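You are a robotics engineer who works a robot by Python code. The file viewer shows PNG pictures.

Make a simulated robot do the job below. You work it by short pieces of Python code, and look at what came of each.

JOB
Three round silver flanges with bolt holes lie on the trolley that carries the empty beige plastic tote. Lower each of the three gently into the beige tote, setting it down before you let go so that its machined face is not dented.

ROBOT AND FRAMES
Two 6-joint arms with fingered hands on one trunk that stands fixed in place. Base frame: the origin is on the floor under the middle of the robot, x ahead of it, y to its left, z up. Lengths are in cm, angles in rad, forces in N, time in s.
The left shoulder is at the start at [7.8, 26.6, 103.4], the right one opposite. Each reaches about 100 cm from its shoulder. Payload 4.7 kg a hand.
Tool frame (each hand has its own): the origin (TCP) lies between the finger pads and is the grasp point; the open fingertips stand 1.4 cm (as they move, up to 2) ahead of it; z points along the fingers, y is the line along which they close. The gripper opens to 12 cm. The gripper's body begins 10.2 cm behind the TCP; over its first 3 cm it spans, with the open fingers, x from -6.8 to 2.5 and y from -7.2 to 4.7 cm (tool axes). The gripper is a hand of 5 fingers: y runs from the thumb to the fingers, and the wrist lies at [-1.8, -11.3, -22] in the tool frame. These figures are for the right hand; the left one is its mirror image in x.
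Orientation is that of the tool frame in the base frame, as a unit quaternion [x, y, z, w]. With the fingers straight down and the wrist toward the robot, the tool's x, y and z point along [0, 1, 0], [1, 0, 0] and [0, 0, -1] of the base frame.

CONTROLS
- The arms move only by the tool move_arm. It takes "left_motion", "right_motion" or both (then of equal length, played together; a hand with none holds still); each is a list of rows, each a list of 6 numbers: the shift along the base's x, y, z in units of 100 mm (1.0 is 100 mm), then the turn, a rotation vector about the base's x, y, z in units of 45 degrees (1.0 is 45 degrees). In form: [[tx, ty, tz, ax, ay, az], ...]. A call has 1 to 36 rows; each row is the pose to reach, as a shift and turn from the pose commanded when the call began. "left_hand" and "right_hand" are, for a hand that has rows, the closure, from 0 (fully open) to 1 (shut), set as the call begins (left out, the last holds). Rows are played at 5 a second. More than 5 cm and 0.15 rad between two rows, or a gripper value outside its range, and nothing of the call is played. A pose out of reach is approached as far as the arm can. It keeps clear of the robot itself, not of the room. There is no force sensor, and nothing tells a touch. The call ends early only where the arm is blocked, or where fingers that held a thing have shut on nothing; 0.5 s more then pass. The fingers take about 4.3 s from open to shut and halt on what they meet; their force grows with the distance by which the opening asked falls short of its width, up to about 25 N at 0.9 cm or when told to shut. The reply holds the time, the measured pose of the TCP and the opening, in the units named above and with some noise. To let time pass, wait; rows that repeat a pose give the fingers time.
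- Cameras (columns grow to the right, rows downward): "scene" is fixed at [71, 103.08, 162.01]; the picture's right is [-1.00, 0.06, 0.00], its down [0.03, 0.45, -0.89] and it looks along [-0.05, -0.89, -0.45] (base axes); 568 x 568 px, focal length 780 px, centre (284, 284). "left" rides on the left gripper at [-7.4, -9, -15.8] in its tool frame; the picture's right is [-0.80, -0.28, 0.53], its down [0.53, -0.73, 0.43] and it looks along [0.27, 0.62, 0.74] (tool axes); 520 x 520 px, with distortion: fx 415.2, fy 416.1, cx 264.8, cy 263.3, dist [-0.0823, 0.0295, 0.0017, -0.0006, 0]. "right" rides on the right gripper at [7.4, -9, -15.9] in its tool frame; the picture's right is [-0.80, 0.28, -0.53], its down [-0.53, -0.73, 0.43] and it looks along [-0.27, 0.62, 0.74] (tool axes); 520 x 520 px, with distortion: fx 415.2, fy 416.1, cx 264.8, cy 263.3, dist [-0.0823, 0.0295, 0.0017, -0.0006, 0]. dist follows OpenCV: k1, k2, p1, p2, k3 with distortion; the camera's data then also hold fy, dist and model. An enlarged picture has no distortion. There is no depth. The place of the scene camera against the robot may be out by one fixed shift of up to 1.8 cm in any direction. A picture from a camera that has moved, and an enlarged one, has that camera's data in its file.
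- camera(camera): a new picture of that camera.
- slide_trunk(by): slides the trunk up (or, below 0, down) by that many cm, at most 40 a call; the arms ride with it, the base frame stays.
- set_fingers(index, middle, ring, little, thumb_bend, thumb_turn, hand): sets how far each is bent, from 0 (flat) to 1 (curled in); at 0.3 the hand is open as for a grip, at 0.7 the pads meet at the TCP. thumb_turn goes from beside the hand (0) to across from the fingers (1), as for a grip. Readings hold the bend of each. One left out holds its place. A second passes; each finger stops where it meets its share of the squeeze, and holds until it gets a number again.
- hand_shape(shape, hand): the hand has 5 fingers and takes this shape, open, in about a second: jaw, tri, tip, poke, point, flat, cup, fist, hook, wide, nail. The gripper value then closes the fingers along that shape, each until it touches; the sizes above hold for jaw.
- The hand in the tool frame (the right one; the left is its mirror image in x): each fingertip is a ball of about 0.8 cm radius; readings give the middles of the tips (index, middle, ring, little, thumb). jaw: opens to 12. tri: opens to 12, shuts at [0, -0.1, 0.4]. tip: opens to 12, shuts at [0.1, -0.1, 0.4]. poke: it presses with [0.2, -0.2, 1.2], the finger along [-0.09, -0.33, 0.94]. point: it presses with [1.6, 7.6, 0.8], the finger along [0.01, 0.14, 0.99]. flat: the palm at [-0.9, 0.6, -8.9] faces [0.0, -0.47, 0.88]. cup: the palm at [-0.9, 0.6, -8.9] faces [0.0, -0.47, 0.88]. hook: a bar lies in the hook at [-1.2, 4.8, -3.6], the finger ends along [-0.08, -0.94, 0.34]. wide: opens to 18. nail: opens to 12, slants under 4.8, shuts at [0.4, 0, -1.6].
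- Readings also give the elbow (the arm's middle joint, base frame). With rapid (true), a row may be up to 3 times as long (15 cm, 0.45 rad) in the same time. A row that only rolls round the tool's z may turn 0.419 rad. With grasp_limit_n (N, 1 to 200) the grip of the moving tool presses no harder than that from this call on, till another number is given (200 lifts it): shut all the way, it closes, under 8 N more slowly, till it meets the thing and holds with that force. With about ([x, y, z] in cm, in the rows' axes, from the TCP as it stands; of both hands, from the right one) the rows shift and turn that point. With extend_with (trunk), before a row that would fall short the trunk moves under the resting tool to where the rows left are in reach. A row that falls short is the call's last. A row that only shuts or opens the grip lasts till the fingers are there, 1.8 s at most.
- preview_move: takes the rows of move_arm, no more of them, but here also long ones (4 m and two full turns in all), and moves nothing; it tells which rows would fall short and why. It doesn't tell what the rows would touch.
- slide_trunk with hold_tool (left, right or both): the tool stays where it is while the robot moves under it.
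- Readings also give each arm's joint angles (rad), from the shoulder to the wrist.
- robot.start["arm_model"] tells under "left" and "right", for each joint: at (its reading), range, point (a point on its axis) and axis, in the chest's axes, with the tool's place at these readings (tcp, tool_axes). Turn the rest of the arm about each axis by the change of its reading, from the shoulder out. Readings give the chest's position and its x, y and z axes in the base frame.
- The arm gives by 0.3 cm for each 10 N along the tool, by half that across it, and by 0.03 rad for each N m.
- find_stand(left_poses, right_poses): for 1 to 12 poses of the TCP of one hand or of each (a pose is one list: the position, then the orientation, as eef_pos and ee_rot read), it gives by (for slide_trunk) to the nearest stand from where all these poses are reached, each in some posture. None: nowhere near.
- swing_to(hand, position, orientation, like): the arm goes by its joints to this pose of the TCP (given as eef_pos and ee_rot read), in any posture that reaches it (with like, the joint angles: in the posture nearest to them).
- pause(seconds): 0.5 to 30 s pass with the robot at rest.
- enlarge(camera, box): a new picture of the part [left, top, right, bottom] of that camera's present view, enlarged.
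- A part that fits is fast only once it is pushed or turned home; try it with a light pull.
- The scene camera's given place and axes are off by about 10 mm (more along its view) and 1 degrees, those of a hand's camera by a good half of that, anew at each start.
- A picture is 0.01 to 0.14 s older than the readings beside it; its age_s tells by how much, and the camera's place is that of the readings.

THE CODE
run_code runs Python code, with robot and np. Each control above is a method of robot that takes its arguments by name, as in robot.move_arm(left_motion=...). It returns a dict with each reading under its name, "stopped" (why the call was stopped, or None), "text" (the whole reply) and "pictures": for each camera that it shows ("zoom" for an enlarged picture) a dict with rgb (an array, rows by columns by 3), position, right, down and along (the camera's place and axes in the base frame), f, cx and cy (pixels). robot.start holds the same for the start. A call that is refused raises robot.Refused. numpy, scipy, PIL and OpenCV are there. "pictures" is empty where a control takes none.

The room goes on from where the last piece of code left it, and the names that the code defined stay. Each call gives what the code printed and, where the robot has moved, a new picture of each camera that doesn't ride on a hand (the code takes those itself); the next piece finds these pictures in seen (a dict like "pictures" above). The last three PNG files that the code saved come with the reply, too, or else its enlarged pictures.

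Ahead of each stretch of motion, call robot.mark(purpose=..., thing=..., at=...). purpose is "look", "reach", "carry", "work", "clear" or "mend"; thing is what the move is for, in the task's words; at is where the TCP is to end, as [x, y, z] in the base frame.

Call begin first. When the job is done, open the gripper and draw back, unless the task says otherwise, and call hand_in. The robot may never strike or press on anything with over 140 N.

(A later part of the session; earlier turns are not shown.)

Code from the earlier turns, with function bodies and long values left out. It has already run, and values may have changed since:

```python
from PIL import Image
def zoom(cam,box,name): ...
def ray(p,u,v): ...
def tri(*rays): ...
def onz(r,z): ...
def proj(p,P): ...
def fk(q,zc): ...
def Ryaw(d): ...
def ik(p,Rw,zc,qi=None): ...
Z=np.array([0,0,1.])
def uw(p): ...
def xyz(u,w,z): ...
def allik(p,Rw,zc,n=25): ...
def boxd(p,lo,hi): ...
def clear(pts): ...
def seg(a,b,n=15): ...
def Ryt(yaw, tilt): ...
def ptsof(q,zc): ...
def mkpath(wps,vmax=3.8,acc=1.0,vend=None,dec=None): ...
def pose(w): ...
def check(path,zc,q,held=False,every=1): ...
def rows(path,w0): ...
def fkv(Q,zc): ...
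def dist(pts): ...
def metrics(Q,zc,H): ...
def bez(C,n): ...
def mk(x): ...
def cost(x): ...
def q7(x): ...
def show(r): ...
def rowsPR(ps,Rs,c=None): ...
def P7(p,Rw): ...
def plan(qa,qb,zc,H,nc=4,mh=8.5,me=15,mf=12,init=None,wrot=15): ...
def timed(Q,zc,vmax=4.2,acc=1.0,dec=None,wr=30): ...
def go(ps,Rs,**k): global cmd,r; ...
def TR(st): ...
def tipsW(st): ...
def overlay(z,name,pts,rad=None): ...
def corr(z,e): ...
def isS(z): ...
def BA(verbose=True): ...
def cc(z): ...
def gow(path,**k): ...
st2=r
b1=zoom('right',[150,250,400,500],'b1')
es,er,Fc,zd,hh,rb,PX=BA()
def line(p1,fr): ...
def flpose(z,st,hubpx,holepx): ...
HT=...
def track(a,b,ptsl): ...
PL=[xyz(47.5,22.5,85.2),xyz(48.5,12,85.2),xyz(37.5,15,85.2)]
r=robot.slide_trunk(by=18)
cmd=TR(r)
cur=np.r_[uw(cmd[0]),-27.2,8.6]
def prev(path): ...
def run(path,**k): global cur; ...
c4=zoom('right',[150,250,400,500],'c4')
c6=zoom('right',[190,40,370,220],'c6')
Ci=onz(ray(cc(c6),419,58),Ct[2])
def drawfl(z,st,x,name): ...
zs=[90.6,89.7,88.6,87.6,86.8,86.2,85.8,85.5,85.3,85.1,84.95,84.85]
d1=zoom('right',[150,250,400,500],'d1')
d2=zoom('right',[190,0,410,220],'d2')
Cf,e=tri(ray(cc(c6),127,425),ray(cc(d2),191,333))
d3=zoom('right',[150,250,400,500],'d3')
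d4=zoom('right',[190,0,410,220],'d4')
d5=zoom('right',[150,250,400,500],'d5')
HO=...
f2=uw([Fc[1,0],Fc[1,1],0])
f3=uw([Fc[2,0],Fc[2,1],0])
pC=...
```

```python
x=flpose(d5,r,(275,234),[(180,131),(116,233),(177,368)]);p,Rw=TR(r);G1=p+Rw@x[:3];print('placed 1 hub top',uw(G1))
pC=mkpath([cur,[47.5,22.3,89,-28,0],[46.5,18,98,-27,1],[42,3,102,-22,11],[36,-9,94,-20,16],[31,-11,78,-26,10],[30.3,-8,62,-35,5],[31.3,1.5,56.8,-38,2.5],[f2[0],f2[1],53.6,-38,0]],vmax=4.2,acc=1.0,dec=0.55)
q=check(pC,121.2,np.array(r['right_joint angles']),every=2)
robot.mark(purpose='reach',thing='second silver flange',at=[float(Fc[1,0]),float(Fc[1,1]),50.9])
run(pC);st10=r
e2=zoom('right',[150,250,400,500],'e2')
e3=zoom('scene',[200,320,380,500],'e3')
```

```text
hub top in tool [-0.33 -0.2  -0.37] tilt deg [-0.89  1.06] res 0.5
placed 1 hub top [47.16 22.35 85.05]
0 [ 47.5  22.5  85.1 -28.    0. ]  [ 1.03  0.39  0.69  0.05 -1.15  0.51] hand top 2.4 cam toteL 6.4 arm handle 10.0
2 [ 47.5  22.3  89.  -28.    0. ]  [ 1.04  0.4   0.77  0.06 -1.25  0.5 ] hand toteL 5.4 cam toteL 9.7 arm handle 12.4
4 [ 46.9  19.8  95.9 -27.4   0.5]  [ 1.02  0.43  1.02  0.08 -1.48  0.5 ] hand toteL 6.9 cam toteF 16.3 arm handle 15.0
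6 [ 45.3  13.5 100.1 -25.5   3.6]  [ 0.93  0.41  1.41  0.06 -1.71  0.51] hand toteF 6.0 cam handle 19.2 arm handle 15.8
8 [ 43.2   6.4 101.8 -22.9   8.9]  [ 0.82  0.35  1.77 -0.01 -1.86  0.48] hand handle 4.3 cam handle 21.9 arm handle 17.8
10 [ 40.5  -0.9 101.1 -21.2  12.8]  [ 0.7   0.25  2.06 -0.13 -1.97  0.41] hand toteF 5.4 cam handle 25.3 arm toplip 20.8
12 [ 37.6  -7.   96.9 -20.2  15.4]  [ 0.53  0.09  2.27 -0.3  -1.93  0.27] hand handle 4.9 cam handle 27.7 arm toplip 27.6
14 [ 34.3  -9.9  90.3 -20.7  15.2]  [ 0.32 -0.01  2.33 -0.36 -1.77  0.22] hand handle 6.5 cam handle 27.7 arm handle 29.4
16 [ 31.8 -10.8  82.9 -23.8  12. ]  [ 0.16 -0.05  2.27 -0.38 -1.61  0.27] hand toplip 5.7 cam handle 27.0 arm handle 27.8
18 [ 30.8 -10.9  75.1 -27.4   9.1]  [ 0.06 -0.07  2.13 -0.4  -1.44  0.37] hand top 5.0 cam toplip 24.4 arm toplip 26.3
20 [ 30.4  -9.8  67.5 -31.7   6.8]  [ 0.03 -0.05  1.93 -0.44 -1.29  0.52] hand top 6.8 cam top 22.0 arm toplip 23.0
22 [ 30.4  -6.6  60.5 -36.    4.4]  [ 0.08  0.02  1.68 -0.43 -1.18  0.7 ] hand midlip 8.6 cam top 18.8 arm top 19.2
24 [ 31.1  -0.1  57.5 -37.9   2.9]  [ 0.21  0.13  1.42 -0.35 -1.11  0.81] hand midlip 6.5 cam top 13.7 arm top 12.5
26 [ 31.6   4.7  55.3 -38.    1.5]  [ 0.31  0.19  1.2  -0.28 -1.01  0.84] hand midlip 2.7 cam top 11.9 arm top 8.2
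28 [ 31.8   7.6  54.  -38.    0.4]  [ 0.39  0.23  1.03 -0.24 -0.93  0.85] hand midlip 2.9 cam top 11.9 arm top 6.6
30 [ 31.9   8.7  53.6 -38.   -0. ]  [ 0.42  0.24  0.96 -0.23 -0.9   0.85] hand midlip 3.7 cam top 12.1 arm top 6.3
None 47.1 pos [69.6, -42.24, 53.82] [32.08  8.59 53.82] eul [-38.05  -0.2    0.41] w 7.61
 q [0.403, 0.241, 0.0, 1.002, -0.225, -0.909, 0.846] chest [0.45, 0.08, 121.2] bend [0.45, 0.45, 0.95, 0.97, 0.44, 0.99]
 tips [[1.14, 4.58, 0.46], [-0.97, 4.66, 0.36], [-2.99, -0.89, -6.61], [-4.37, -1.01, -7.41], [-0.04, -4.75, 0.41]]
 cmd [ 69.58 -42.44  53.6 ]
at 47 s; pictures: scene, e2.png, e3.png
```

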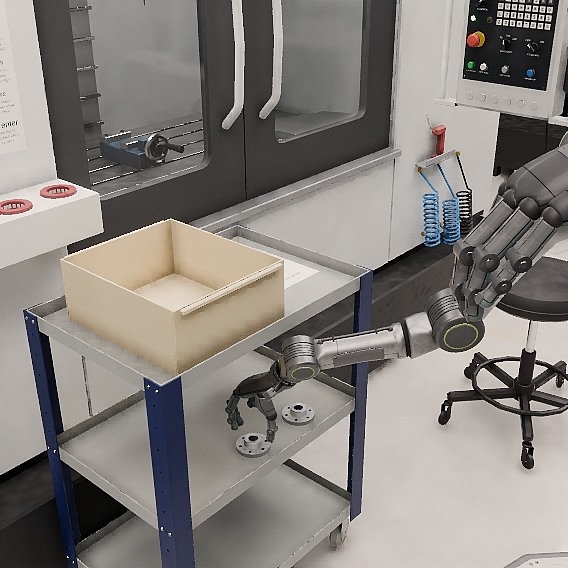

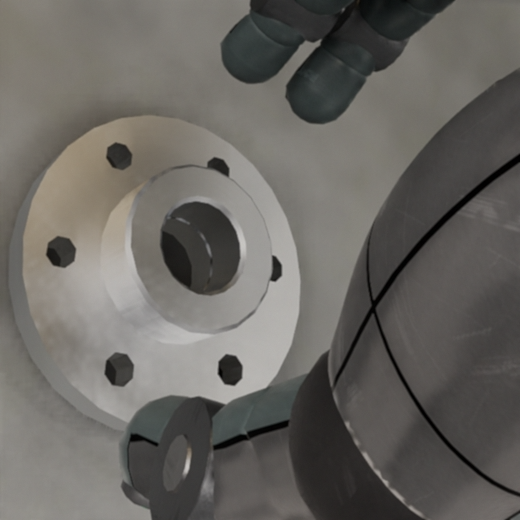

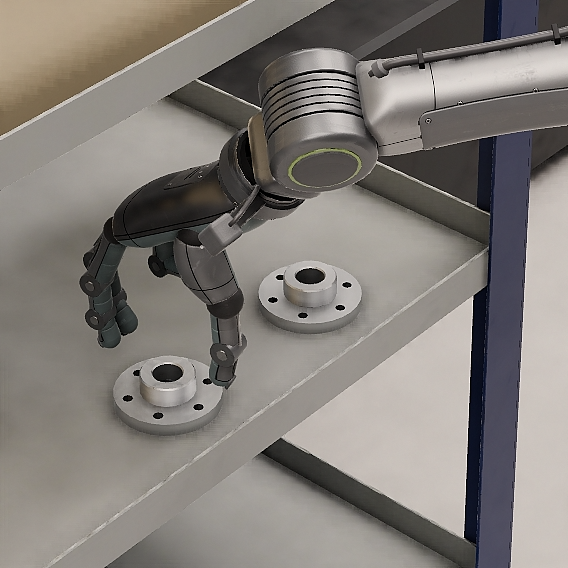

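```python
xa=flpose(b1,st2,(188,248.5),[(118,154),(47.5,238.5),(89.5,363),(202.5,382)])
x=flpose(e2,st10,(203,245.5),[(119.5,156),(61.5,252),(119.5,369.5),(230.5,370)])
p,Rw=TR(st10)
dl=x[:3]-np.array([0.1,-0.22,-0.45]);print(dl);assert np.abs(dl[:2]).max()<0.8 and 2.4<dl[2]<3.1
g=cmd[0]+Rw@dl
robot.mark(purpose='reach',thing='second silver flange',at=[float(v) for v in g])
go(*line(g,[0.25,0.6,0.87,1]))
go(*line(g,[1]),right_hand=1.0);st11=r
e4=zoom('right',[150,250,400,500],'e4')
e5=zoom('scene',[213,394,293,474],'e5')
```

```text
hub top in tool [ 0.14 -0.14  2.57] tilt deg [0.37 0.03] res 0.4
hub top in tool [-0.15  0.2   2.39] tilt deg [-0.16 -0.54] res 0.2
[-0.25  0.42  2.84]
None 48.4 pos [69.81, -42.75, 51.01] [31.87  9.1  51.01] eul [-38.05  -0.2    0.41] w 7.61
 q [0.442, 0.239, 0.0, 0.846, -0.25, -0.796, 0.887] chest [0.46, 0.08, 121.2] bend [0.45, 0.45, 0.95, 0.97, 0.44, 0.99]
 tips [[1.14, 4.58, 0.46], [-0.97, 4.66, 0.36], [-2.99, -0.89, -6.61], [-4.37, -1.01, -7.41], [-0.04, -4.75, 0.41]]
 cmd [ 69.78 -42.89  50.76]
None 51.1 pos [69.8, -42.75, 51.01] [31.86  9.09 51.01] eul [-38.05  -0.2    0.41] w 3.09
 q [0.442, 0.239, 0.0, 0.846, -0.251, -0.796, 0.887] chest [0.45, 0.08, 121.2] bend [0.61, 0.61, 1.0, 1.0, 0.57, 1.0]
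 tips [[1.06, 2.13, 0.45], [-1.07, 2.11, 0.41], [-2.92, -0.65, -7.4], [-4.24, -0.77, -8.23], [0.03, -2.81, 0.32]]
 cmd [ 69.78 -42.89  50.76]
at 51 s; pictures: scene, e4.png, e5.png
```

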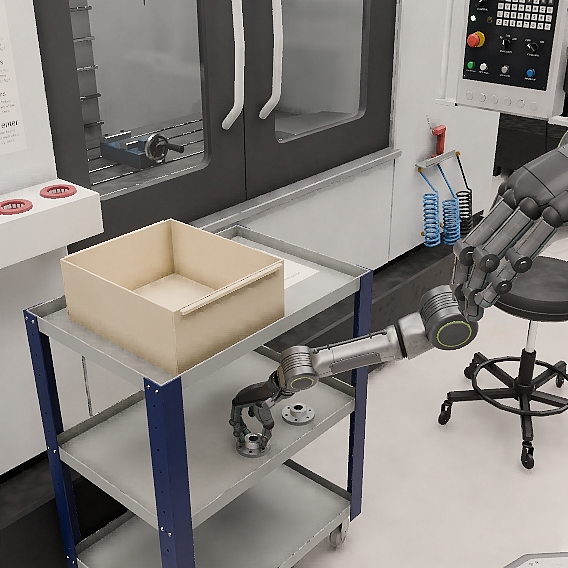

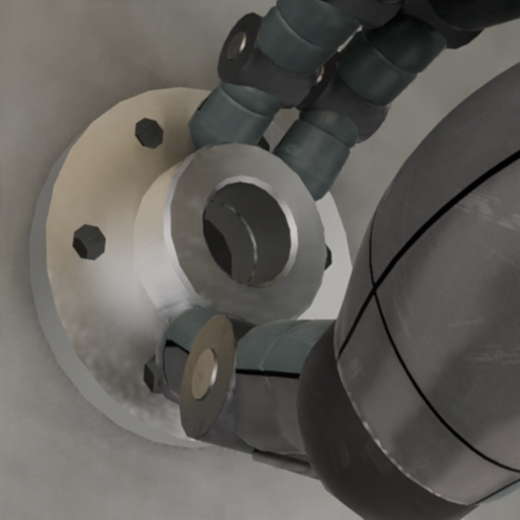

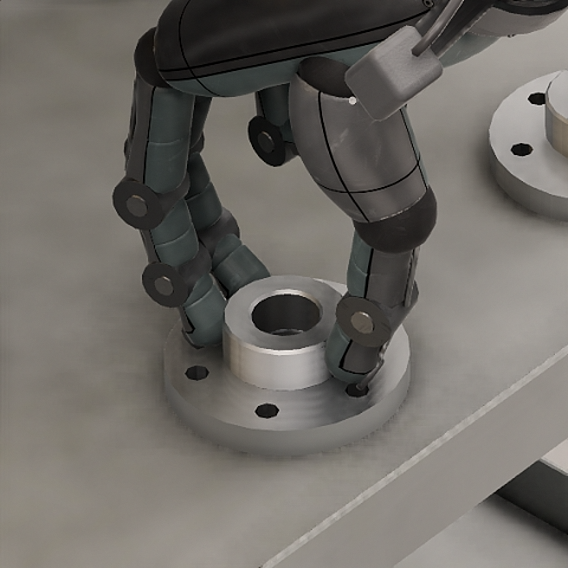

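```python
x=flpose(e4,st11,(251,232),[(149,132),(89.5,242.5)])
HP2=HT
cur=np.r_[uw(cmd[0]),-38,0]
path=mkpath([cur,cur+[0,-0.3,1.8,0,0],cur+[-0.2,-2.8,4.8,0,4]],vmax=1.3,acc=0.4,dec=0.6)
q=check(path,121.2,np.array(r['right_joint angles']),held=True)
PL[1]=xyz(48.5,11.8,84.8)
robot.mark(purpose='carry',thing='second silver flange',at=[float(v) for v in PL[1]])
run(path);st12=r
e6=zoom('right',[150,250,400,500],'e6')
e7=zoom('scene',[220,384,300,464],'e7')
pD=mkpath([cur,[31.4,3.5,56.8,-37.5,4.6],[30.3,-7,62,-34,6],[31,-10.5,78,-26,10],[37,-9,94,-20,16],[42,-1.5,102.5,-20,14],[47,9.5,101.5,-24,6],[48.5,11.8,94,-28,1],[48.5,11.8,88,-28,0]],vmax=3.2,acc=0.7)
q=check(pD,121.2,np.array(r['right_joint angles']),held=True);print(len(pD),prev(pD[:36]))
```

```text
hub top in tool [ 0.17 -0.38 -0.27] tilt deg [-0.2   1.01] res 0.0
0 [ 31.7   9.2  51.  -38.    0. ]  [ 0.46  0.24  0.82 -0.25 -0.79  0.89] hand mid 1.8 cam top 14.7 arm top 8.4 fl mid 0.0
1 [ 31.7   9.1  51.5 -38.    0. ]  [ 0.45  0.24  0.85 -0.25 -0.81  0.88] hand mid 2.3 cam top 14.1 arm top 8.0 fl mid 0.4
2 [ 31.7   8.9  52.4 -38.    0. ]  [ 0.43  0.24  0.9  -0.24 -0.85  0.86] hand mid 3.2 cam top 13.2 arm top 7.4 fl mid 1.3
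3 [ 31.7   8.5  53.5 -38.    0.3]  [ 0.41  0.24  0.98 -0.23 -0.9   0.85] hand mid 4.3 cam top 12.3 arm top 6.6 fl mid 2.4
4 [ 31.7   7.9  54.4 -38.    1.3]  [ 0.38  0.23  1.05 -0.25 -0.93  0.85] hand midlip 5.0 cam top 11.7 arm top 6.5 fl mid 3.2
5 [ 31.6   7.1  55.1 -38.    2.7]  [ 0.35  0.22  1.12 -0.28 -0.95  0.86] hand midlip 4.7 cam top 11.5 arm top 7.0 fl midlip 2.8
6 [ 31.6   6.6  55.4 -38.    3.6]  [ 0.33  0.21  1.15 -0.31 -0.96  0.86] hand midlip 4.4 cam top 11.6 arm top 7.6 fl midlip 2.4
7 [ 31.5   6.4  55.6 -38.    4. ]  [ 0.32  0.2   1.17 -0.32 -0.96  0.87] hand midlip 4.3 cam top 11.6 arm top 7.8 fl midlip 2.3
None 53.3 pos [67.61, -40.94, 55.71] [31.59  6.26 55.71] eul [-38.01  -4.41   0.4 ] w 2.98
 q [0.311, 0.202, 0.0, 1.197, -0.312, -0.965, 0.866] chest [0.45, 0.07, 121.2] bend [0.61, 0.61, 1.0, 1.0, 0.57, 1.0]
 tips [[1.06, 2.13, 0.45], [-1.07, 2.11, 0.41], [-2.99, -0.45, -7.8], [-4.38, -0.62, -8.4], [-0.07, -2.84, 0.23]]
 cmd [ 67.66 -41.05  55.56]
0 [ 31.5   6.   55.7 -37.9   4.1]  [ 0.31  0.2   1.19 -0.32 -0.97  0.86] hand midlip 4.2 cam top 11.7 arm top 8.0 fl midlip 2.0
1 [ 31.5   5.   56.2 -37.8   4.3]  [ 0.29  0.19  1.24 -0.33 -0.99  0.85] hand midlip 3.9 cam top 11.8 arm top 8.8 fl midlip 1.6
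2 [ 31.4   3.3  56.9 -37.5   4.6]  [ 0.26  0.17  1.31 -0.35 -1.03  0.84] hand midlip 4.2 cam top 12.3 arm top 10.1 fl midlip 2.2
3 [ 31.2   1.   57.8 -36.9   4.9]  [ 0.21  0.13  1.41 -0.37 -1.07  0.81] hand midlip 5.3 cam top 13.4 arm top 12.1 fl midlip 3.2
4 [ 30.9  -1.8  58.9 -36.2   5.2]  [ 0.15  0.09  1.52 -0.39 -1.11  0.77] hand midlip 6.6 cam top 15.3 arm top 14.8 fl midlip 4.6
5 [ 30.5  -4.7  60.1 -35.3   5.5]  [ 0.1   0.05  1.63 -0.42 -1.14  0.72] hand midlip 8.1 cam top 17.5 arm top 17.6 fl midlip 6.1
6 [ 30.3  -7.   62.1 -34.    6. ]  [ 0.05  0.01  1.74 -0.43 -1.18  0.65] hand top 9.6 cam top 19.4 arm toplip 20.0 fl midlip 8.6
7 [ 30.3  -8.3  64.9 -32.4   6.7]  [ 0.04 -0.02  1.84 -0.43 -1.23  0.58] hand top 7.5 cam top 20.5 arm toplip 21.4 fl midlip 11.7
8 [ 30.4  -9.1  67.8 -30.8   7.4]  [ 0.03 -0.03  1.93 -0.42 -1.28  0.51] hand top 6.0 cam toplip 21.6 arm toplip 22.6 fl midlip 14.8
9 [ 30.6  -9.8  70.8 -29.3   8.1]  [ 0.04 -0.04  2.02 -0.41 -1.35  0.45] hand top 5.7 cam toplip 22.5 arm toplip 23.8 fl top 13.7
10 [ 30.7 -10.2  73.9 -27.9   8.9]  [ 0.05 -0.05  2.09 -0.4  -1.41  0.4 ] hand top 5.8 cam toplip 23.4 arm toplip 25.2 fl top 11.2
11 [ 30.9 -10.5  76.9 -26.5   9.7]  [ 0.08 -0.05  2.16 -0.39 -1.48  0.35] hand top 5.3 cam toplip 24.5 arm handle 26.5 fl top 8.9
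12 [ 31.3 -10.5  80.  -25.1  10.7]  [ 0.12 -0.04  2.22 -0.37 -1.56  0.31] hand toplip 5.4 cam toplip 25.6 arm handle 26.8 fl top 7.0
13 [ 32.  -10.4  82.9 -23.7  12. ]  [ 0.17 -0.03  2.26 -0.37 -1.61  0.28] hand toplip 6.1 cam handle 26.5 arm handle 27.4 fl top 6.0
14 [ 33.1 -10.1  85.7 -22.4  13.3]  [ 0.22 -0.03  2.29 -0.37 -1.67  0.25] hand toplip 7.4 cam handle 26.8 arm handle 28.0 fl toplip 5.8
15 [ 34.3  -9.9  88.5 -21.2  14.6]  [ 0.29 -0.03  2.31 -0.37 -1.72  0.23] hand handle 7.3 cam handle 27.2 arm handle 28.7 fl toplip 5.7
16 [ 35.7  -9.5  91.3 -20.4  15.6]  [ 0.36 -0.02  2.31 -0.37 -1.77  0.22] hand handle 7.0 cam handle 27.7 arm handle 29.4 fl toplip 6.9
17 [ 37.1  -9.   94.1 -20.   16. ]  [ 0.44 -0.    2.3  -0.37 -1.84  0.22] hand handle 7.3 cam handle 28.2 arm handle 29.6 fl handle 6.9
18 [ 38.3  -7.9  96.8 -20.   15.8]  [ 0.52  0.04  2.27 -0.35 -1.91  0.24] hand handle 7.4 cam handle 28.4 arm handle 28.7 fl handle 5.6
19 [ 39.4  -6.2  99.3 -20.   15.4]  [ 0.61  0.1   2.22 -0.3  -1.96  0.29] hand handle 6.5 cam handle 28.2 arm toplip 26.2 fl handle 4.3
20 [ 40.6  -4.1 101.4 -20.   14.9]  [ 0.68  0.16  2.16 -0.23 -1.99  0.33] hand handle 6.4 cam handle 27.9 arm toplip 23.4 fl handle 4.2
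21 [ 42.   -1.6 102.5 -20.   14. ]  [ 0.73  0.22  2.06 -0.16 -1.97  0.38] hand handle 6.5 cam handle 26.8 arm toplip 21.5 fl handle 4.3
22 [ 43.3   1.2 102.4 -20.4  12.7]  [ 0.77  0.26  1.95 -0.11 -1.92  0.42] hand handle 6.1 cam handle 25.0 arm handle 20.5 fl handle 3.6
23 [ 44.5   4.  102.3 -21.2  10.9]  [ 0.81  0.29  1.83 -0.07 -1.87  0.45] hand handle 5.1 cam handle 23.3 arm handle 18.9 fl handle 3.1
24 [ 45.7   6.7 102.  -22.3   8.9]  [ 0.85  0.32  1.7  -0.03 -1.83  0.47] hand toteF 4.9 cam handle 22.0 arm handle 17.7 fl handle 2.8
25 [ 46.8   9.2 101.6 -23.8   6.4]  [ 0.91  0.34  1.56 -0.01 -1.78  0.49] hand toteF 5.4 cam handle 21.0 arm handle 16.9 fl toteF 3.0
26 [ 47.8  10.7  99.6 -25.7   3.8]  [ 0.93  0.34  1.44 -0.01 -1.74  0.52] hand toteF 5.0 cam handle 19.0 arm handle 16.4 fl toteF 3.1
27 [ 48.3  11.5  96.8 -27.3   2.1]  [ 0.92  0.32  1.36 -0.02 -1.69  0.54] hand toteF 4.9 cam handle 16.3 arm handle 15.6 fl toteF 3.7
28 [ 48.5  11.8  93.8 -28.    1. ]  [ 0.91  0.31  1.31 -0.03 -1.64  0.56] hand toteL 5.0 cam handle 13.5 arm handle 14.6 fl toteL 3.8
29 [ 48.5  11.8  91.3 -28.    0.4]  [ 0.88  0.3   1.28 -0.04 -1.6   0.57] hand toteL 4.7 cam handle 11.1 arm handle 13.5 fl toteL 3.8
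30 [ 48.5  11.8  89.5 -28.    0.1]  [ 0.86  0.29  1.26 -0.04 -1.56  0.57] hand toteF 3.9 cam handle 9.3 arm handle 12.6 fl toteL 3.8
31 [ 48.5  11.8  88.4 -28.    0. ]  [ 0.85  0.29  1.25 -0.05 -1.54  0.57] hand toteF 3.0 cam handle 8.2 arm handle 12.0 fl toteL 3.8
32 [ 48.5  11.8  88.  -28.   -0. ]  [ 0.85  0.28  1.24 -0.05 -1.53  0.57] hand toteF 2.7 cam handle 7.8 arm handle 11.7 fl top 3.4
33 every row is in reach
at 53 s; pictures: scene, e6.png, e7.png
```

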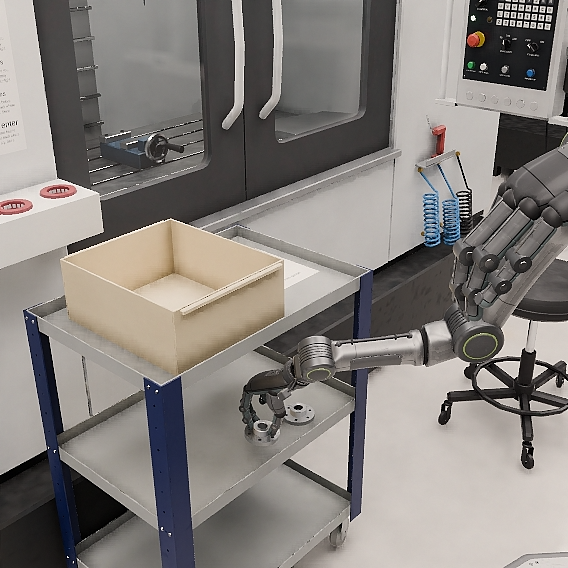

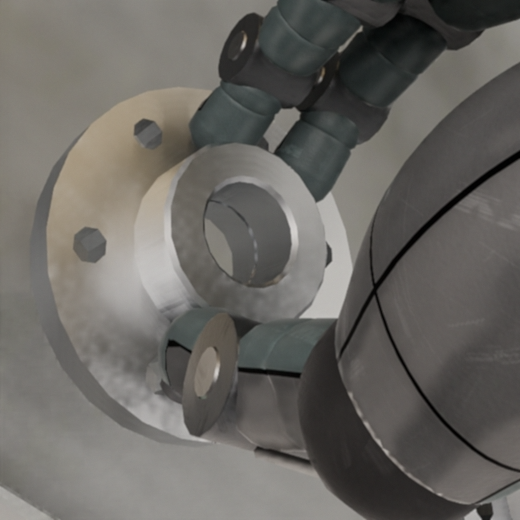

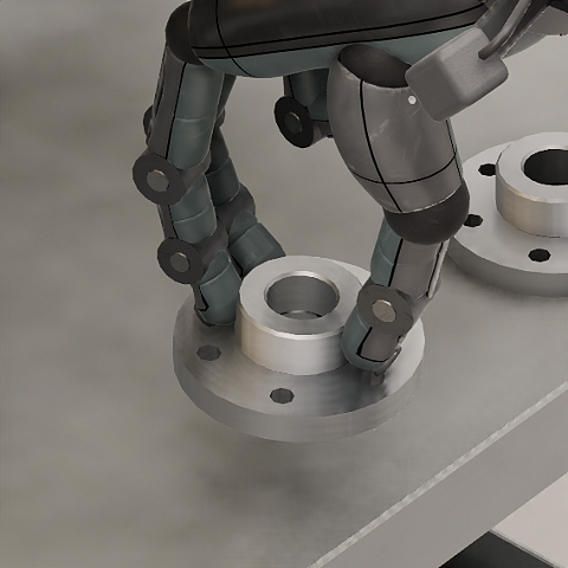

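```python
PL[1]=xyz(37.5,25.5,84.7);PL[2]=xyz(41.2,14.3,84.7)
pD=mkpath([cur,[31.4,3.5,56.8,-37.5,4.6],[30.3,-7,62,-34,6],[31,-10.5,78,-26,10],[36,-9,94,-20,16.5],[38.5,-1.5,102.5,-21,16],[38,13,102.8,-31,7],[37.5,24,97,-38,0.5],[37.5,25.5,87.5,-38,0]],vmax=3.4,acc=0.7)
q=check(list(pD)+[np.array([37.5,25.5,84.5,-38,0])],121.2,np.array(r['right_joint angles']),held=True,every=2);print(len(pD))
robot.mark(purpose='carry',thing='second silver flange',at=[float(v) for v in PL[1]])
run(pD);st13=r
g1=robot.camera(camera='right')['pictures']['right'];Image.fromarray(g1['rgb']).save('g1.png')
g2=zoom('right',[150,250,400,500],'g2')
g3=zoom('scene',[110,170,310,370],'g3')
```

```text
0 [ 31.5   6.   55.7 -37.9   4.1]  [ 0.31  0.2   1.19 -0.32 -0.97  0.86] hand midlip 4.2 cam top 11.7 arm top 8.0 fl midlip 2.0
2 [ 31.4   3.4  56.9 -37.5   4.6]  [ 0.26  0.17  1.31 -0.35 -1.03  0.84] hand midlip 4.1 cam top 12.3 arm top 10.0 fl midlip 2.2
4 [ 30.9  -1.8  58.8 -36.2   5.2]  [ 0.15  0.09  1.52 -0.39 -1.1   0.77] hand midlip 6.6 cam top 15.3 arm top 14.8 fl midlip 4.5
6 [ 30.3  -7.2  62.3 -33.8   6.1]  [ 0.05  0.    1.75 -0.43 -1.18  0.64] hand top 9.4 cam top 19.5 arm toplip 20.2 fl midlip 8.9
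8 [ 30.5  -9.3  68.4 -30.5   7.5]  [ 0.03 -0.04  1.95 -0.41 -1.3   0.5 ] hand top 5.9 cam toplip 21.8 arm toplip 22.8 fl midlip 15.3
10 [ 30.8 -10.3  74.8 -27.4   9.1]  [ 0.06 -0.05  2.11 -0.39 -1.43  0.38] hand top 5.5 cam toplip 23.7 arm toplip 25.6 fl top 10.5
12 [ 31.5 -10.4  81.2 -24.6  11.3]  [ 0.14 -0.04  2.24 -0.37 -1.58  0.3 ] hand toplip 5.5 cam toplip 26.1 arm handle 27.1 fl top 6.4
14 [ 33.5 -10.   87.2 -21.7  14.3]  [ 0.25 -0.03  2.31 -0.37 -1.69  0.24] hand toplip 7.5 cam handle 27.1 arm handle 28.4 fl toplip 5.6
16 [ 35.8  -9.1  93.3 -20.   16.5]  [ 0.4   0.01  2.33 -0.36 -1.82  0.22] hand handle 7.2 cam handle 28.1 arm handle 29.8 fl handle 7.3
18 [ 37.5  -6.4  99.  -20.3  16.4]  [ 0.57  0.12  2.28 -0.28 -1.97  0.29] hand handle 6.6 cam handle 28.3 arm toplip 26.0 fl handle 4.4
20 [ 38.5  -1.  102.5 -21.1  15.9]  [ 0.68  0.29  2.15 -0.12 -1.98  0.41] hand handle 6.5 cam handle 26.4 arm toplip 20.1 fl handle 4.1
22 [ 38.3   5.1 102.7 -24.9  12.7]  [ 0.74  0.41  1.96 -0.01 -1.92  0.51] hand handle 5.4 cam handle 22.9 arm toplip 17.8 fl handle 3.3
24 [ 38.1  11.  102.8 -29.6   8.3]  [ 0.81  0.49  1.73  0.06 -1.87  0.57] hand toteF 7.3 cam handle 21.4 arm handle 17.7 fl toteF 5.1
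26 [ 37.8  17.  102.  -33.7   4.6]  [ 0.89  0.54  1.48  0.1  -1.77  0.59] hand toteR 11.0 cam toteF 21.0 arm handle 17.2 fl toteR 7.2
28 [ 37.6  22.4  99.  -37.3   1.3]  [ 0.95  0.56  1.2   0.11 -1.63  0.6 ] hand toteR 9.5 cam toteF 20.2 arm toteF 16.5 fl toteR 6.0
30 [ 37.5  25.   93.3 -38.    0.2]  [ 0.94  0.54  1.02  0.1  -1.46  0.59] hand toteR 5.7 cam toteF 17.1 arm toteF 13.9 fl toteR 5.9
32 [ 37.5  25.5  89.  -38.    0. ]  [ 0.92  0.52  0.95  0.09 -1.37  0.6 ] hand toteR 5.3 cam toteF 14.5 arm toteF 11.4 fl top 4.4
34 [ 37.5  25.5  87.5 -38.    0. ]  [ 0.9   0.52  0.93  0.08 -1.34  0.61] hand toteR 4.6 cam toteF 13.7 arm toteF 10.4 fl top 2.9
35 [ 37.5  25.5  84.5 -38.    0. ]  [ 0.89  0.5   0.89  0.07 -1.27  0.62] hand top 1.8 cam toteF 12.4 arm toteF 8.4 fl top 0.0
35
None 61.5 pos [85.52, -50.3, 87.69] [37.64 25.55 87.69] eul [-37.9   -0.25   0.51] w 2.98
 q [0.887, 0.522, 0.0, 0.983, 0.093, -1.358, 0.614] chest [0.37, 0.01, 121.26] bend [0.61, 0.61, 1.0, 1.0, 0.58, 1.0]
 tips [[1.0, 2.18, 0.54], [-1.07, 2.11, 0.41], [-2.99, -0.45, -7.8], [-4.38, -0.62, -8.4], [-0.07, -2.84, 0.23]]
 cmd [ 85.39 -50.36  87.5 ]
at 61 s; pictures: scene, g1.png, g2.png, g3.png
```

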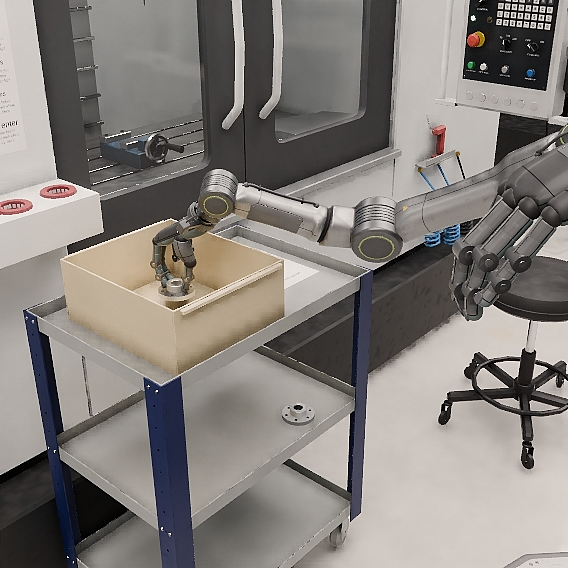

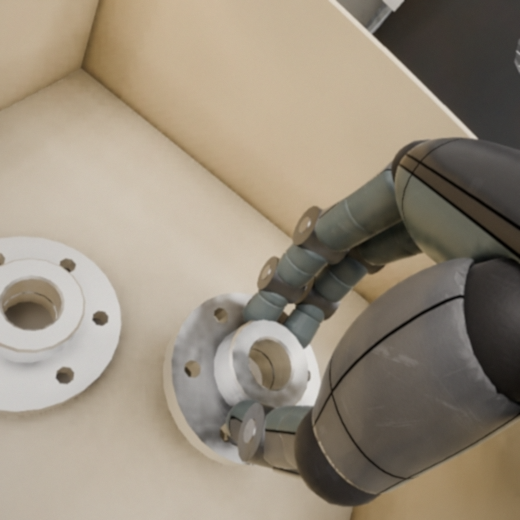

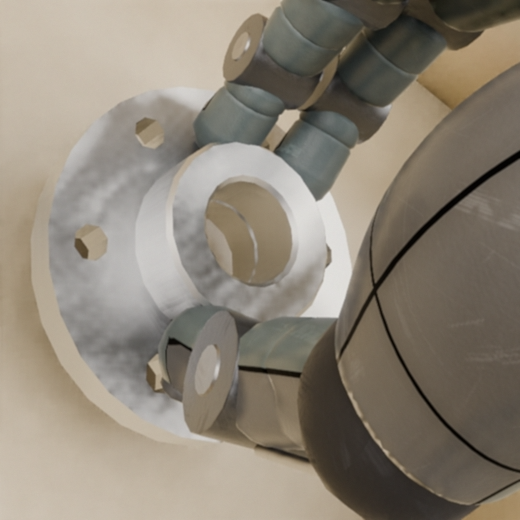

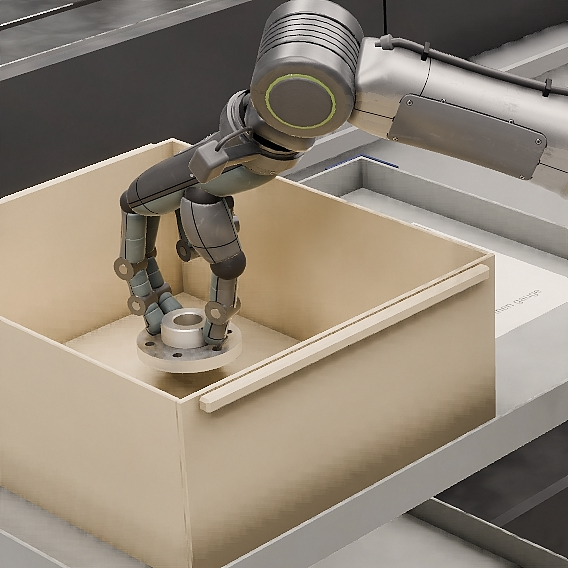

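```python
robot.mark(purpose='carry',thing='second silver flange',at=[float(v) for v in PL[1]])
run(np.array([[37.5,25.5,z_,-38,0] for z_ in (87.2,86.6,86.0,85.5,85.15,84.9,84.72,84.57,84.44,84.33)]));st14=r
g4=zoom('right',[150,250,400,500],'g4')
g5=zoom('scene',[140,260,220,340],'g5')
```

```text
None 63.7 pos [85.41, -50.28, 84.8] [37.58 25.46 84.8 ] eul [-37.9   -0.25   0.51] w 2.99
 q [0.867, 0.504, 0.0, 0.942, 0.079, -1.299, 0.621] chest [0.26, 0.07, 121.21] bend [0.61, 0.61, 1.0, 1.0, 0.58, 1.0]
 tips [[1.0, 2.18, 0.54], [-1.07, 2.11, 0.41], [-2.99, -0.45, -7.8], [-4.38, -0.62, -8.4], [-0.07, -2.84, 0.23]]
 cmd [ 85.39 -50.36  84.33]
at 64 s; pictures: scene, g4.png, g5.png
```

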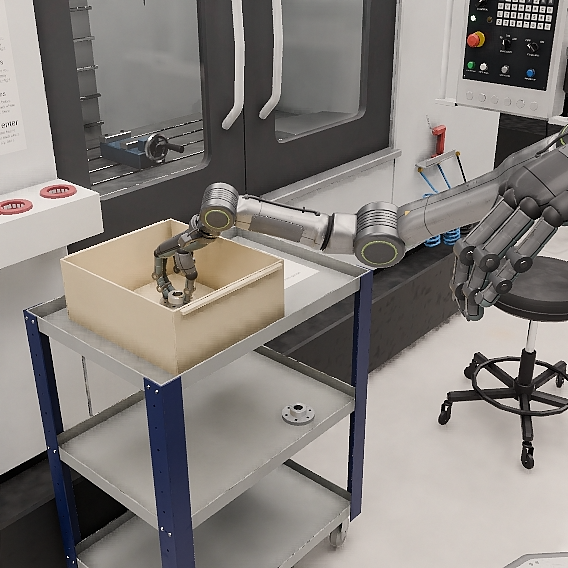

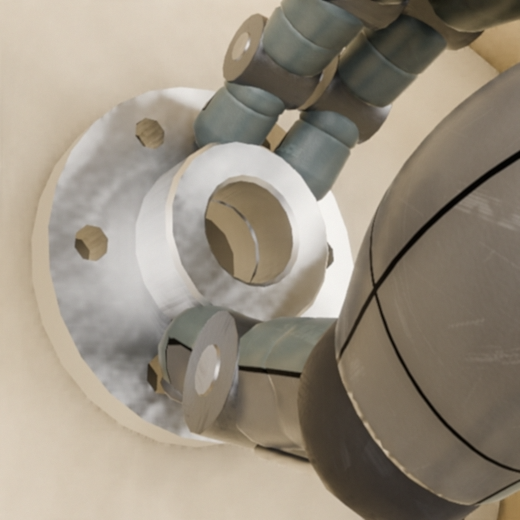

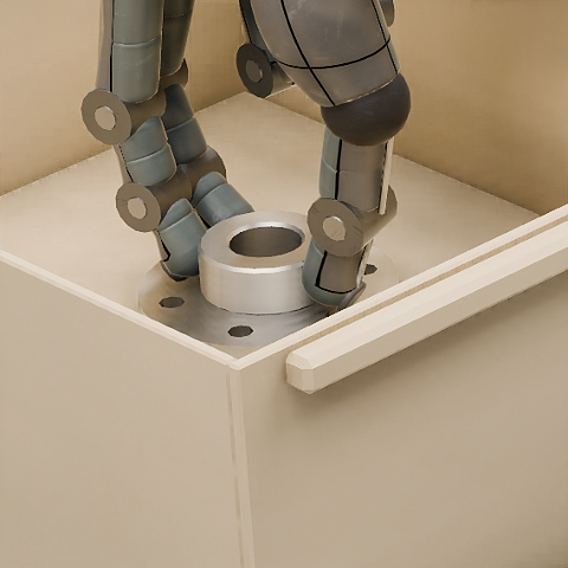

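```python
robot.mark(purpose='clear',thing='second silver flange',at=[float(v) for v in xyz(37.5,22,98)])
run(np.array([cur]),right_hand=0.38)
g6=zoom('right',[150,250,400,500],'g6');st15=r
HP2=HO
pE=mkpath([cur,[37.5,25.3,89,-38,0],[37.3,20.5,98.3,-36,1.5],[35.5,3.5,102.3,-27,15],[31,-8.5,94,-25,19],[26,-11,78,-33,12],[19,-8,62,-44,5],[16.3,1.5,56.8,-47,2.5],[f3[0]-0.15,f3[1]+0.3,53.6,-47,0]],vmax=4.2,acc=1.0,dec=0.55)
q=check(pE,121.2,np.array(r['right_joint angles']));print(len(pE),prev(pE))
```

```text
None 65.7 pos [85.33, -50.18, 84.51] [37.59 25.33 84.51] eul [-37.9   -0.25   0.51] w 7.44
 q [0.864, 0.503, 0.0, 0.941, 0.079, -1.293, 0.623] chest [0.45, 0.04, 121.13] bend [0.45, 0.45, 0.95, 0.96, 0.46, 0.99]
 tips [[0.98, 4.57, 0.51], [-0.99, 4.61, 0.34], [-2.96, -0.77, -6.57], [-4.34, -0.9, -7.48], [0.04, -4.71, 0.3]]
 cmd [ 85.39 -50.36  84.33]
0 [ 37.5  25.5  84.9 -38.    0. ]  [ 0.89  0.5   0.89  0.07 -1.28  0.61] hand top 2.2 cam toteF 12.5 arm toteF 8.7
1 [ 37.5  25.5  86.5 -38.    0. ]  [ 0.9   0.51  0.92  0.08 -1.32  0.61] hand top 3.8 cam toteF 13.1 arm toteF 9.7
2 [ 37.5  25.3  88.9 -38.    0. ]  [ 0.91  0.52  0.96  0.09 -1.37  0.6 ] hand toteR 4.8 cam toteF 14.4 arm toteF 11.2
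3 [ 37.5  24.5  92.3 -37.7   0.2]  [ 0.92  0.54  1.04  0.1  -1.46  0.6 ] hand toteR 5.4 cam toteF 16.0 arm toteF 13.2
4 [ 37.4  22.7  95.9 -37.    0.7]  [ 0.92  0.55  1.17  0.11 -1.57  0.6 ] hand toteR 7.1 cam toteF 17.7 arm toteF 14.9
5 [ 37.3  19.8  98.7 -35.7   1.8]  [ 0.89  0.55  1.33  0.12 -1.69  0.6 ] hand toteR 9.1 cam toteF 18.8 arm toteF 16.1
6 [ 37.   16.4 100.1 -33.7   4.4]  [ 0.84  0.54  1.52  0.11 -1.77  0.6 ] hand toteF 8.4 cam toteF 19.1 arm handle 16.6
7 [ 36.7  12.9 101.1 -31.5   7.6]  [ 0.79  0.52  1.69  0.08 -1.83  0.59] hand toteF 5.8 cam handle 19.5 arm handle 17.3
8 [ 36.3   9.3 101.8 -29.5  10.9]  [ 0.74  0.49  1.85  0.04 -1.88  0.58] hand toteF 4.3 cam handle 20.5 arm toplip 17.2
9 [ 35.8   5.6 102.2 -27.7  13.8]  [ 0.7   0.44  2.   -0.02 -1.93  0.55] hand handle 4.5 cam handle 22.1 arm toplip 17.3
10 [ 35.1   1.8 102.1 -26.6  15.7]  [ 0.66  0.38  2.13 -0.09 -1.99  0.5 ] hand handle 6.2 cam handle 24.1 arm toplip 18.3
11 [ 34.1  -1.8 100.6 -25.9  17.1]  [ 0.59  0.29  2.25 -0.19 -2.    0.43] hand handle 5.3 cam handle 25.5 arm toplip 20.8
12 [ 33.   -5.   98.3 -25.4  18.2]  [ 0.51  0.2   2.34 -0.29 -1.98  0.35] hand handle 4.0 cam handle 26.7 arm toplip 24.9
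13 [ 31.7  -7.7  95.5 -25.1  18.9]  [ 0.4   0.1   2.41 -0.37 -1.9   0.28] hand handle 5.3 cam handle 27.7 arm toplip 29.3
14 [ 30.2  -9.1  92.  -25.3  18.7]  [ 0.28  0.04  2.43 -0.4  -1.79  0.26] hand handle 6.3 cam handle 27.8 arm handle 30.9
15 [ 29.1 -10.   88.3 -26.9  17.3]  [ 0.19 -0.    2.41 -0.42 -1.7   0.27] hand toplip 6.6 cam handle 27.5 arm handle 30.4
16 [ 28.1 -10.5  84.6 -29.   15.4]  [ 0.11 -0.03  2.37 -0.44 -1.62  0.3 ] hand toplip 5.9 cam handle 27.2 arm handle 29.8
17 [ 27.  -10.9  80.9 -31.2  13.4]  [ 0.05 -0.04  2.31 -0.45 -1.55  0.36] hand toplip 5.3 cam toplip 26.4 arm handle 29.3
18 [ 25.7 -11.   77.3 -33.4  11.7]  [-0.01 -0.04  2.26 -0.45 -1.49  0.42] hand toplip 5.1 cam toplip 25.0 arm toplip 28.3
19 [ 24.3 -10.8  73.7 -35.8  10.1]  [-0.05 -0.02  2.19 -0.45 -1.43  0.5 ] hand top 5.6 cam toplip 23.6 arm toplip 26.6
20 [ 22.8 -10.3  70.2 -38.2   8.6]  [-0.08  0.01  2.12 -0.44 -1.38  0.58] hand top 6.8 cam toplip 22.4 arm toplip 25.0
21 [ 21.2  -9.6  66.7 -40.7   7.1]  [-0.1   0.05  2.03 -0.43 -1.33  0.67] hand top 7.9 cam top 21.0 arm toplip 23.5
22 [ 19.7  -8.6  63.4 -43.1   5.6]  [-0.11  0.1   1.94 -0.4  -1.29  0.76] hand top 10.0 cam top 19.6 arm toplip 22.0
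23 [ 18.2  -6.5  60.5 -45.    4.3]  [-0.09  0.16  1.84 -0.36 -1.25  0.84] hand postR 8.0 cam top 17.7 arm top 19.5
24 [ 17.1  -3.1  58.7 -46.3   3.5]  [-0.05  0.23  1.73 -0.3  -1.21  0.9 ] hand postR 6.4 cam top 14.9 arm top 15.9
25 [ 16.5   0.   57.4 -46.9   2.9]  [-0.    0.29  1.63 -0.25 -1.17  0.93] hand postR 5.8 cam top 12.8 arm top 12.7
26 [ 16.2   2.7  56.2 -47.    2.1]  [ 0.04  0.33  1.52 -0.21 -1.12  0.94] hand midlip 4.1 cam top 11.7 arm top 10.2
27 [ 16.    4.9  55.3 -47.    1.4]  [ 0.08  0.36  1.43 -0.17 -1.08  0.94] hand midlip 2.6 cam top 11.4 arm top 8.3
28 [ 15.9   6.7  54.5 -47.    0.8]  [ 0.12  0.38  1.35 -0.14 -1.04  0.94] hand midlip 2.5 cam top 11.4 arm top 7.2
29 [ 15.8   7.9  54.  -47.    0.4]  [ 0.15  0.39  1.29 -0.12 -1.01  0.93] hand midlip 3.1 cam top 11.7 arm top 6.6
30 [ 15.8   8.7  53.7 -47.    0.1]  [ 0.16  0.4   1.25 -0.1  -0.99  0.93] hand midlip 3.7 cam top 11.9 arm top 6.4
31 [ 15.8   9.1  53.6 -47.    0. ]  [ 0.17  0.41  1.24 -0.1  -0.99  0.93] hand midlip 4.0 cam top 12.0 arm top 6.3
32 every row is in reach
at 66 s; pictures: scene, g6.png
```

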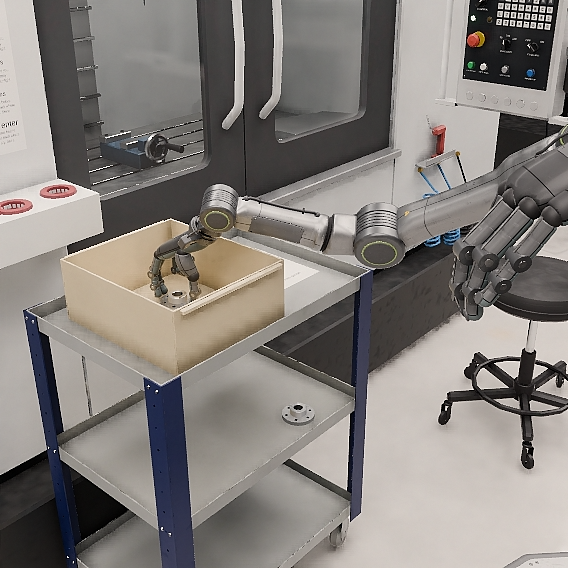

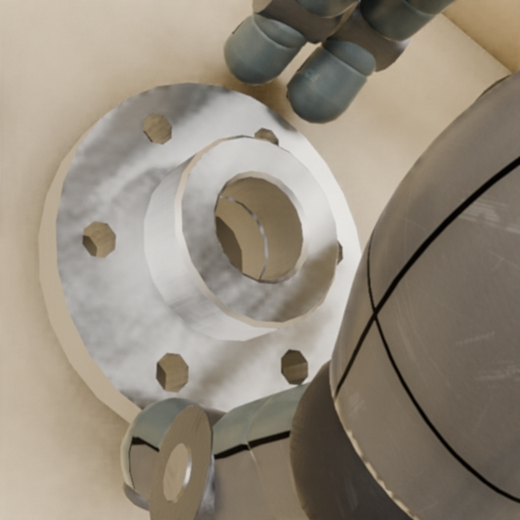

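```python
x=flpose(g6,st15,(261,227),[(157,129),(99,239),(172,372),(294.5,367)]);p,Rw=TR(st15);G2=p+Rw@x[:3];print('placed 2 hub top',uw(G2))
robot.mark(purpose='reach',thing='third silver flange',at=[float(Fc[2,0]),float(Fc[2,1]),50.9])
run(pE);st16=r
h1=zoom('right',[150,250,400,500],'h1')
h2=zoom('scene',[240,290,420,470],'h2')
```

```text
hub top in tool [ 0.03 -0.17 -0.7 ] tilt deg [ 0.17 -0.7 ] res 0.6
placed 2 hub top [37.59 25.15 85.21]
None 73.2 pos [58.33, -53.91, 53.83] [15.86  8.87 53.83] eul [-46.93  -0.42   0.45] w 7.44
 q [0.157, 0.407, 0.0, 1.264, -0.101, -0.986, 0.935] chest [0.25, 0.04, 121.19] bend [0.45, 0.45, 0.95, 0.96, 0.46, 0.99]
 tips [[0.98, 4.57, 0.51], [-0.99, 4.61, 0.34], [-2.96, -0.77, -6.57], [-4.28, -0.97, -7.43], [0.04, -4.71, 0.3]]
 cmd [ 58.42 -54.08  53.6 ]
at 73 s; pictures: scene, h1.png, h2.png
```

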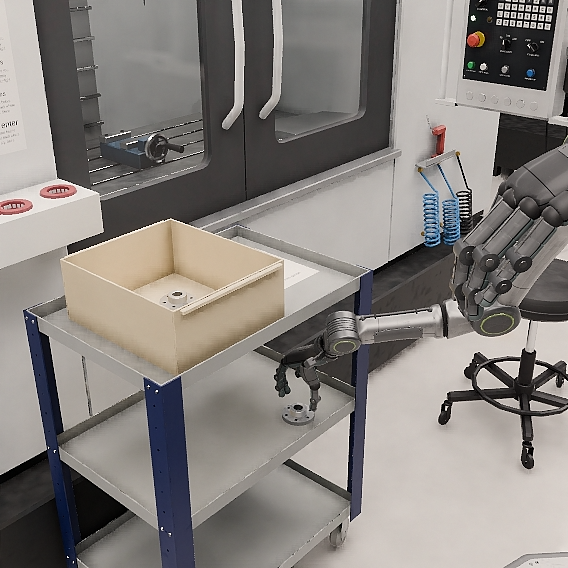

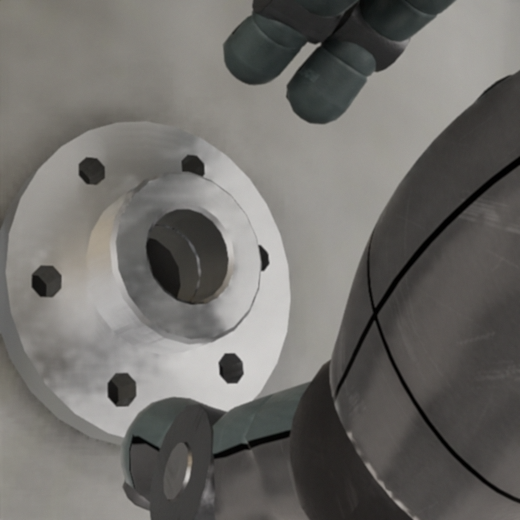

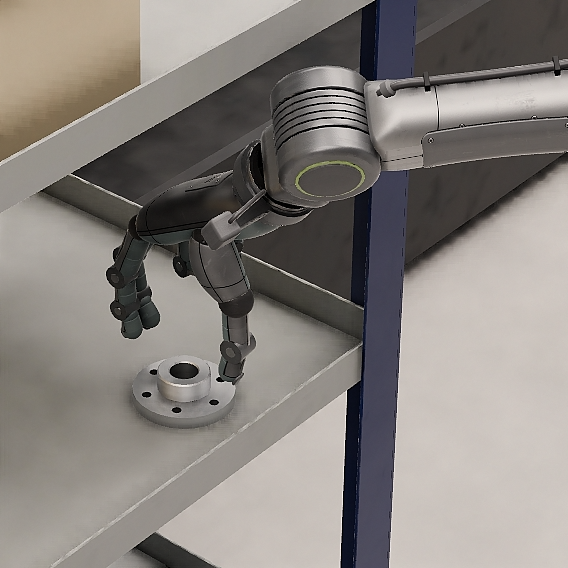

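```python
x=flpose(h1,st16,(190,255),[(91.5,170.5),(46.5,281),(122,389.5),(231.5,368)])
p,Rw=TR(st16)
dl=x[:3]-np.array([0.1,-0.2,-0.45]);print(dl);assert np.abs(dl[:2]).max()<0.8 and 2.4<dl[2]<3.2
dl[2]=min(dl[2],2.9)
g=cmd[0]+Rw@dl
robot.mark(purpose='reach',thing='third silver flange',at=[float(v) for v in g])
go(*line(g,[0.25,0.6,0.87,1]))
go(*line(g,[1]),right_hand=1.0);st17=r
h3=zoom('right',[150,250,400,500],'h3')
h4=zoom('scene',[258,364,338,444],'h4')
```

```text
hub top in tool [ 0.06 -0.1   2.59] tilt deg [-0.62 -0.58] res 0.9
[-0.04  0.1   3.04]
None 74.5 pos [58.52, -53.91, 50.89] [15.99  9.01 50.89] eul [-46.93  -0.42   0.45] w 7.44
 q [0.18, 0.387, 0.0, 1.152, -0.131, -0.897, 0.953] chest [0.26, 0.05, 121.19] bend [0.45, 0.45, 0.95, 0.96, 0.46, 0.99]
 tips [[0.98, 4.57, 0.51], [-0.99, 4.61, 0.34], [-2.96, -0.77, -6.57], [-4.28, -0.97, -7.43], [0.04, -4.71, 0.3]]
 cmd [ 58.48 -54.18  50.7 ]
None 77.2 pos [58.51, -53.9, 50.89] [15.99  8.99 50.89] eul [-47.08  -0.38   0.34] w 3.27
 q [0.18, 0.387, 0.0, 1.152, -0.129, -0.897, 0.953] chest [0.25, 0.05, 121.19] bend [0.61, 0.61, 1.0, 1.0, 0.57, 1.0]
 tips [[1.03, 2.17, 0.47], [-1.14, 2.29, 0.39], [-2.96, -0.83, -7.43], [-4.38, -0.73, -8.1], [0.03, -2.83, 0.25]]
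 cmd [ 58.48 -54.18  50.7 ]
at 77 s; pictures: scene, h3.png, h4.png
```

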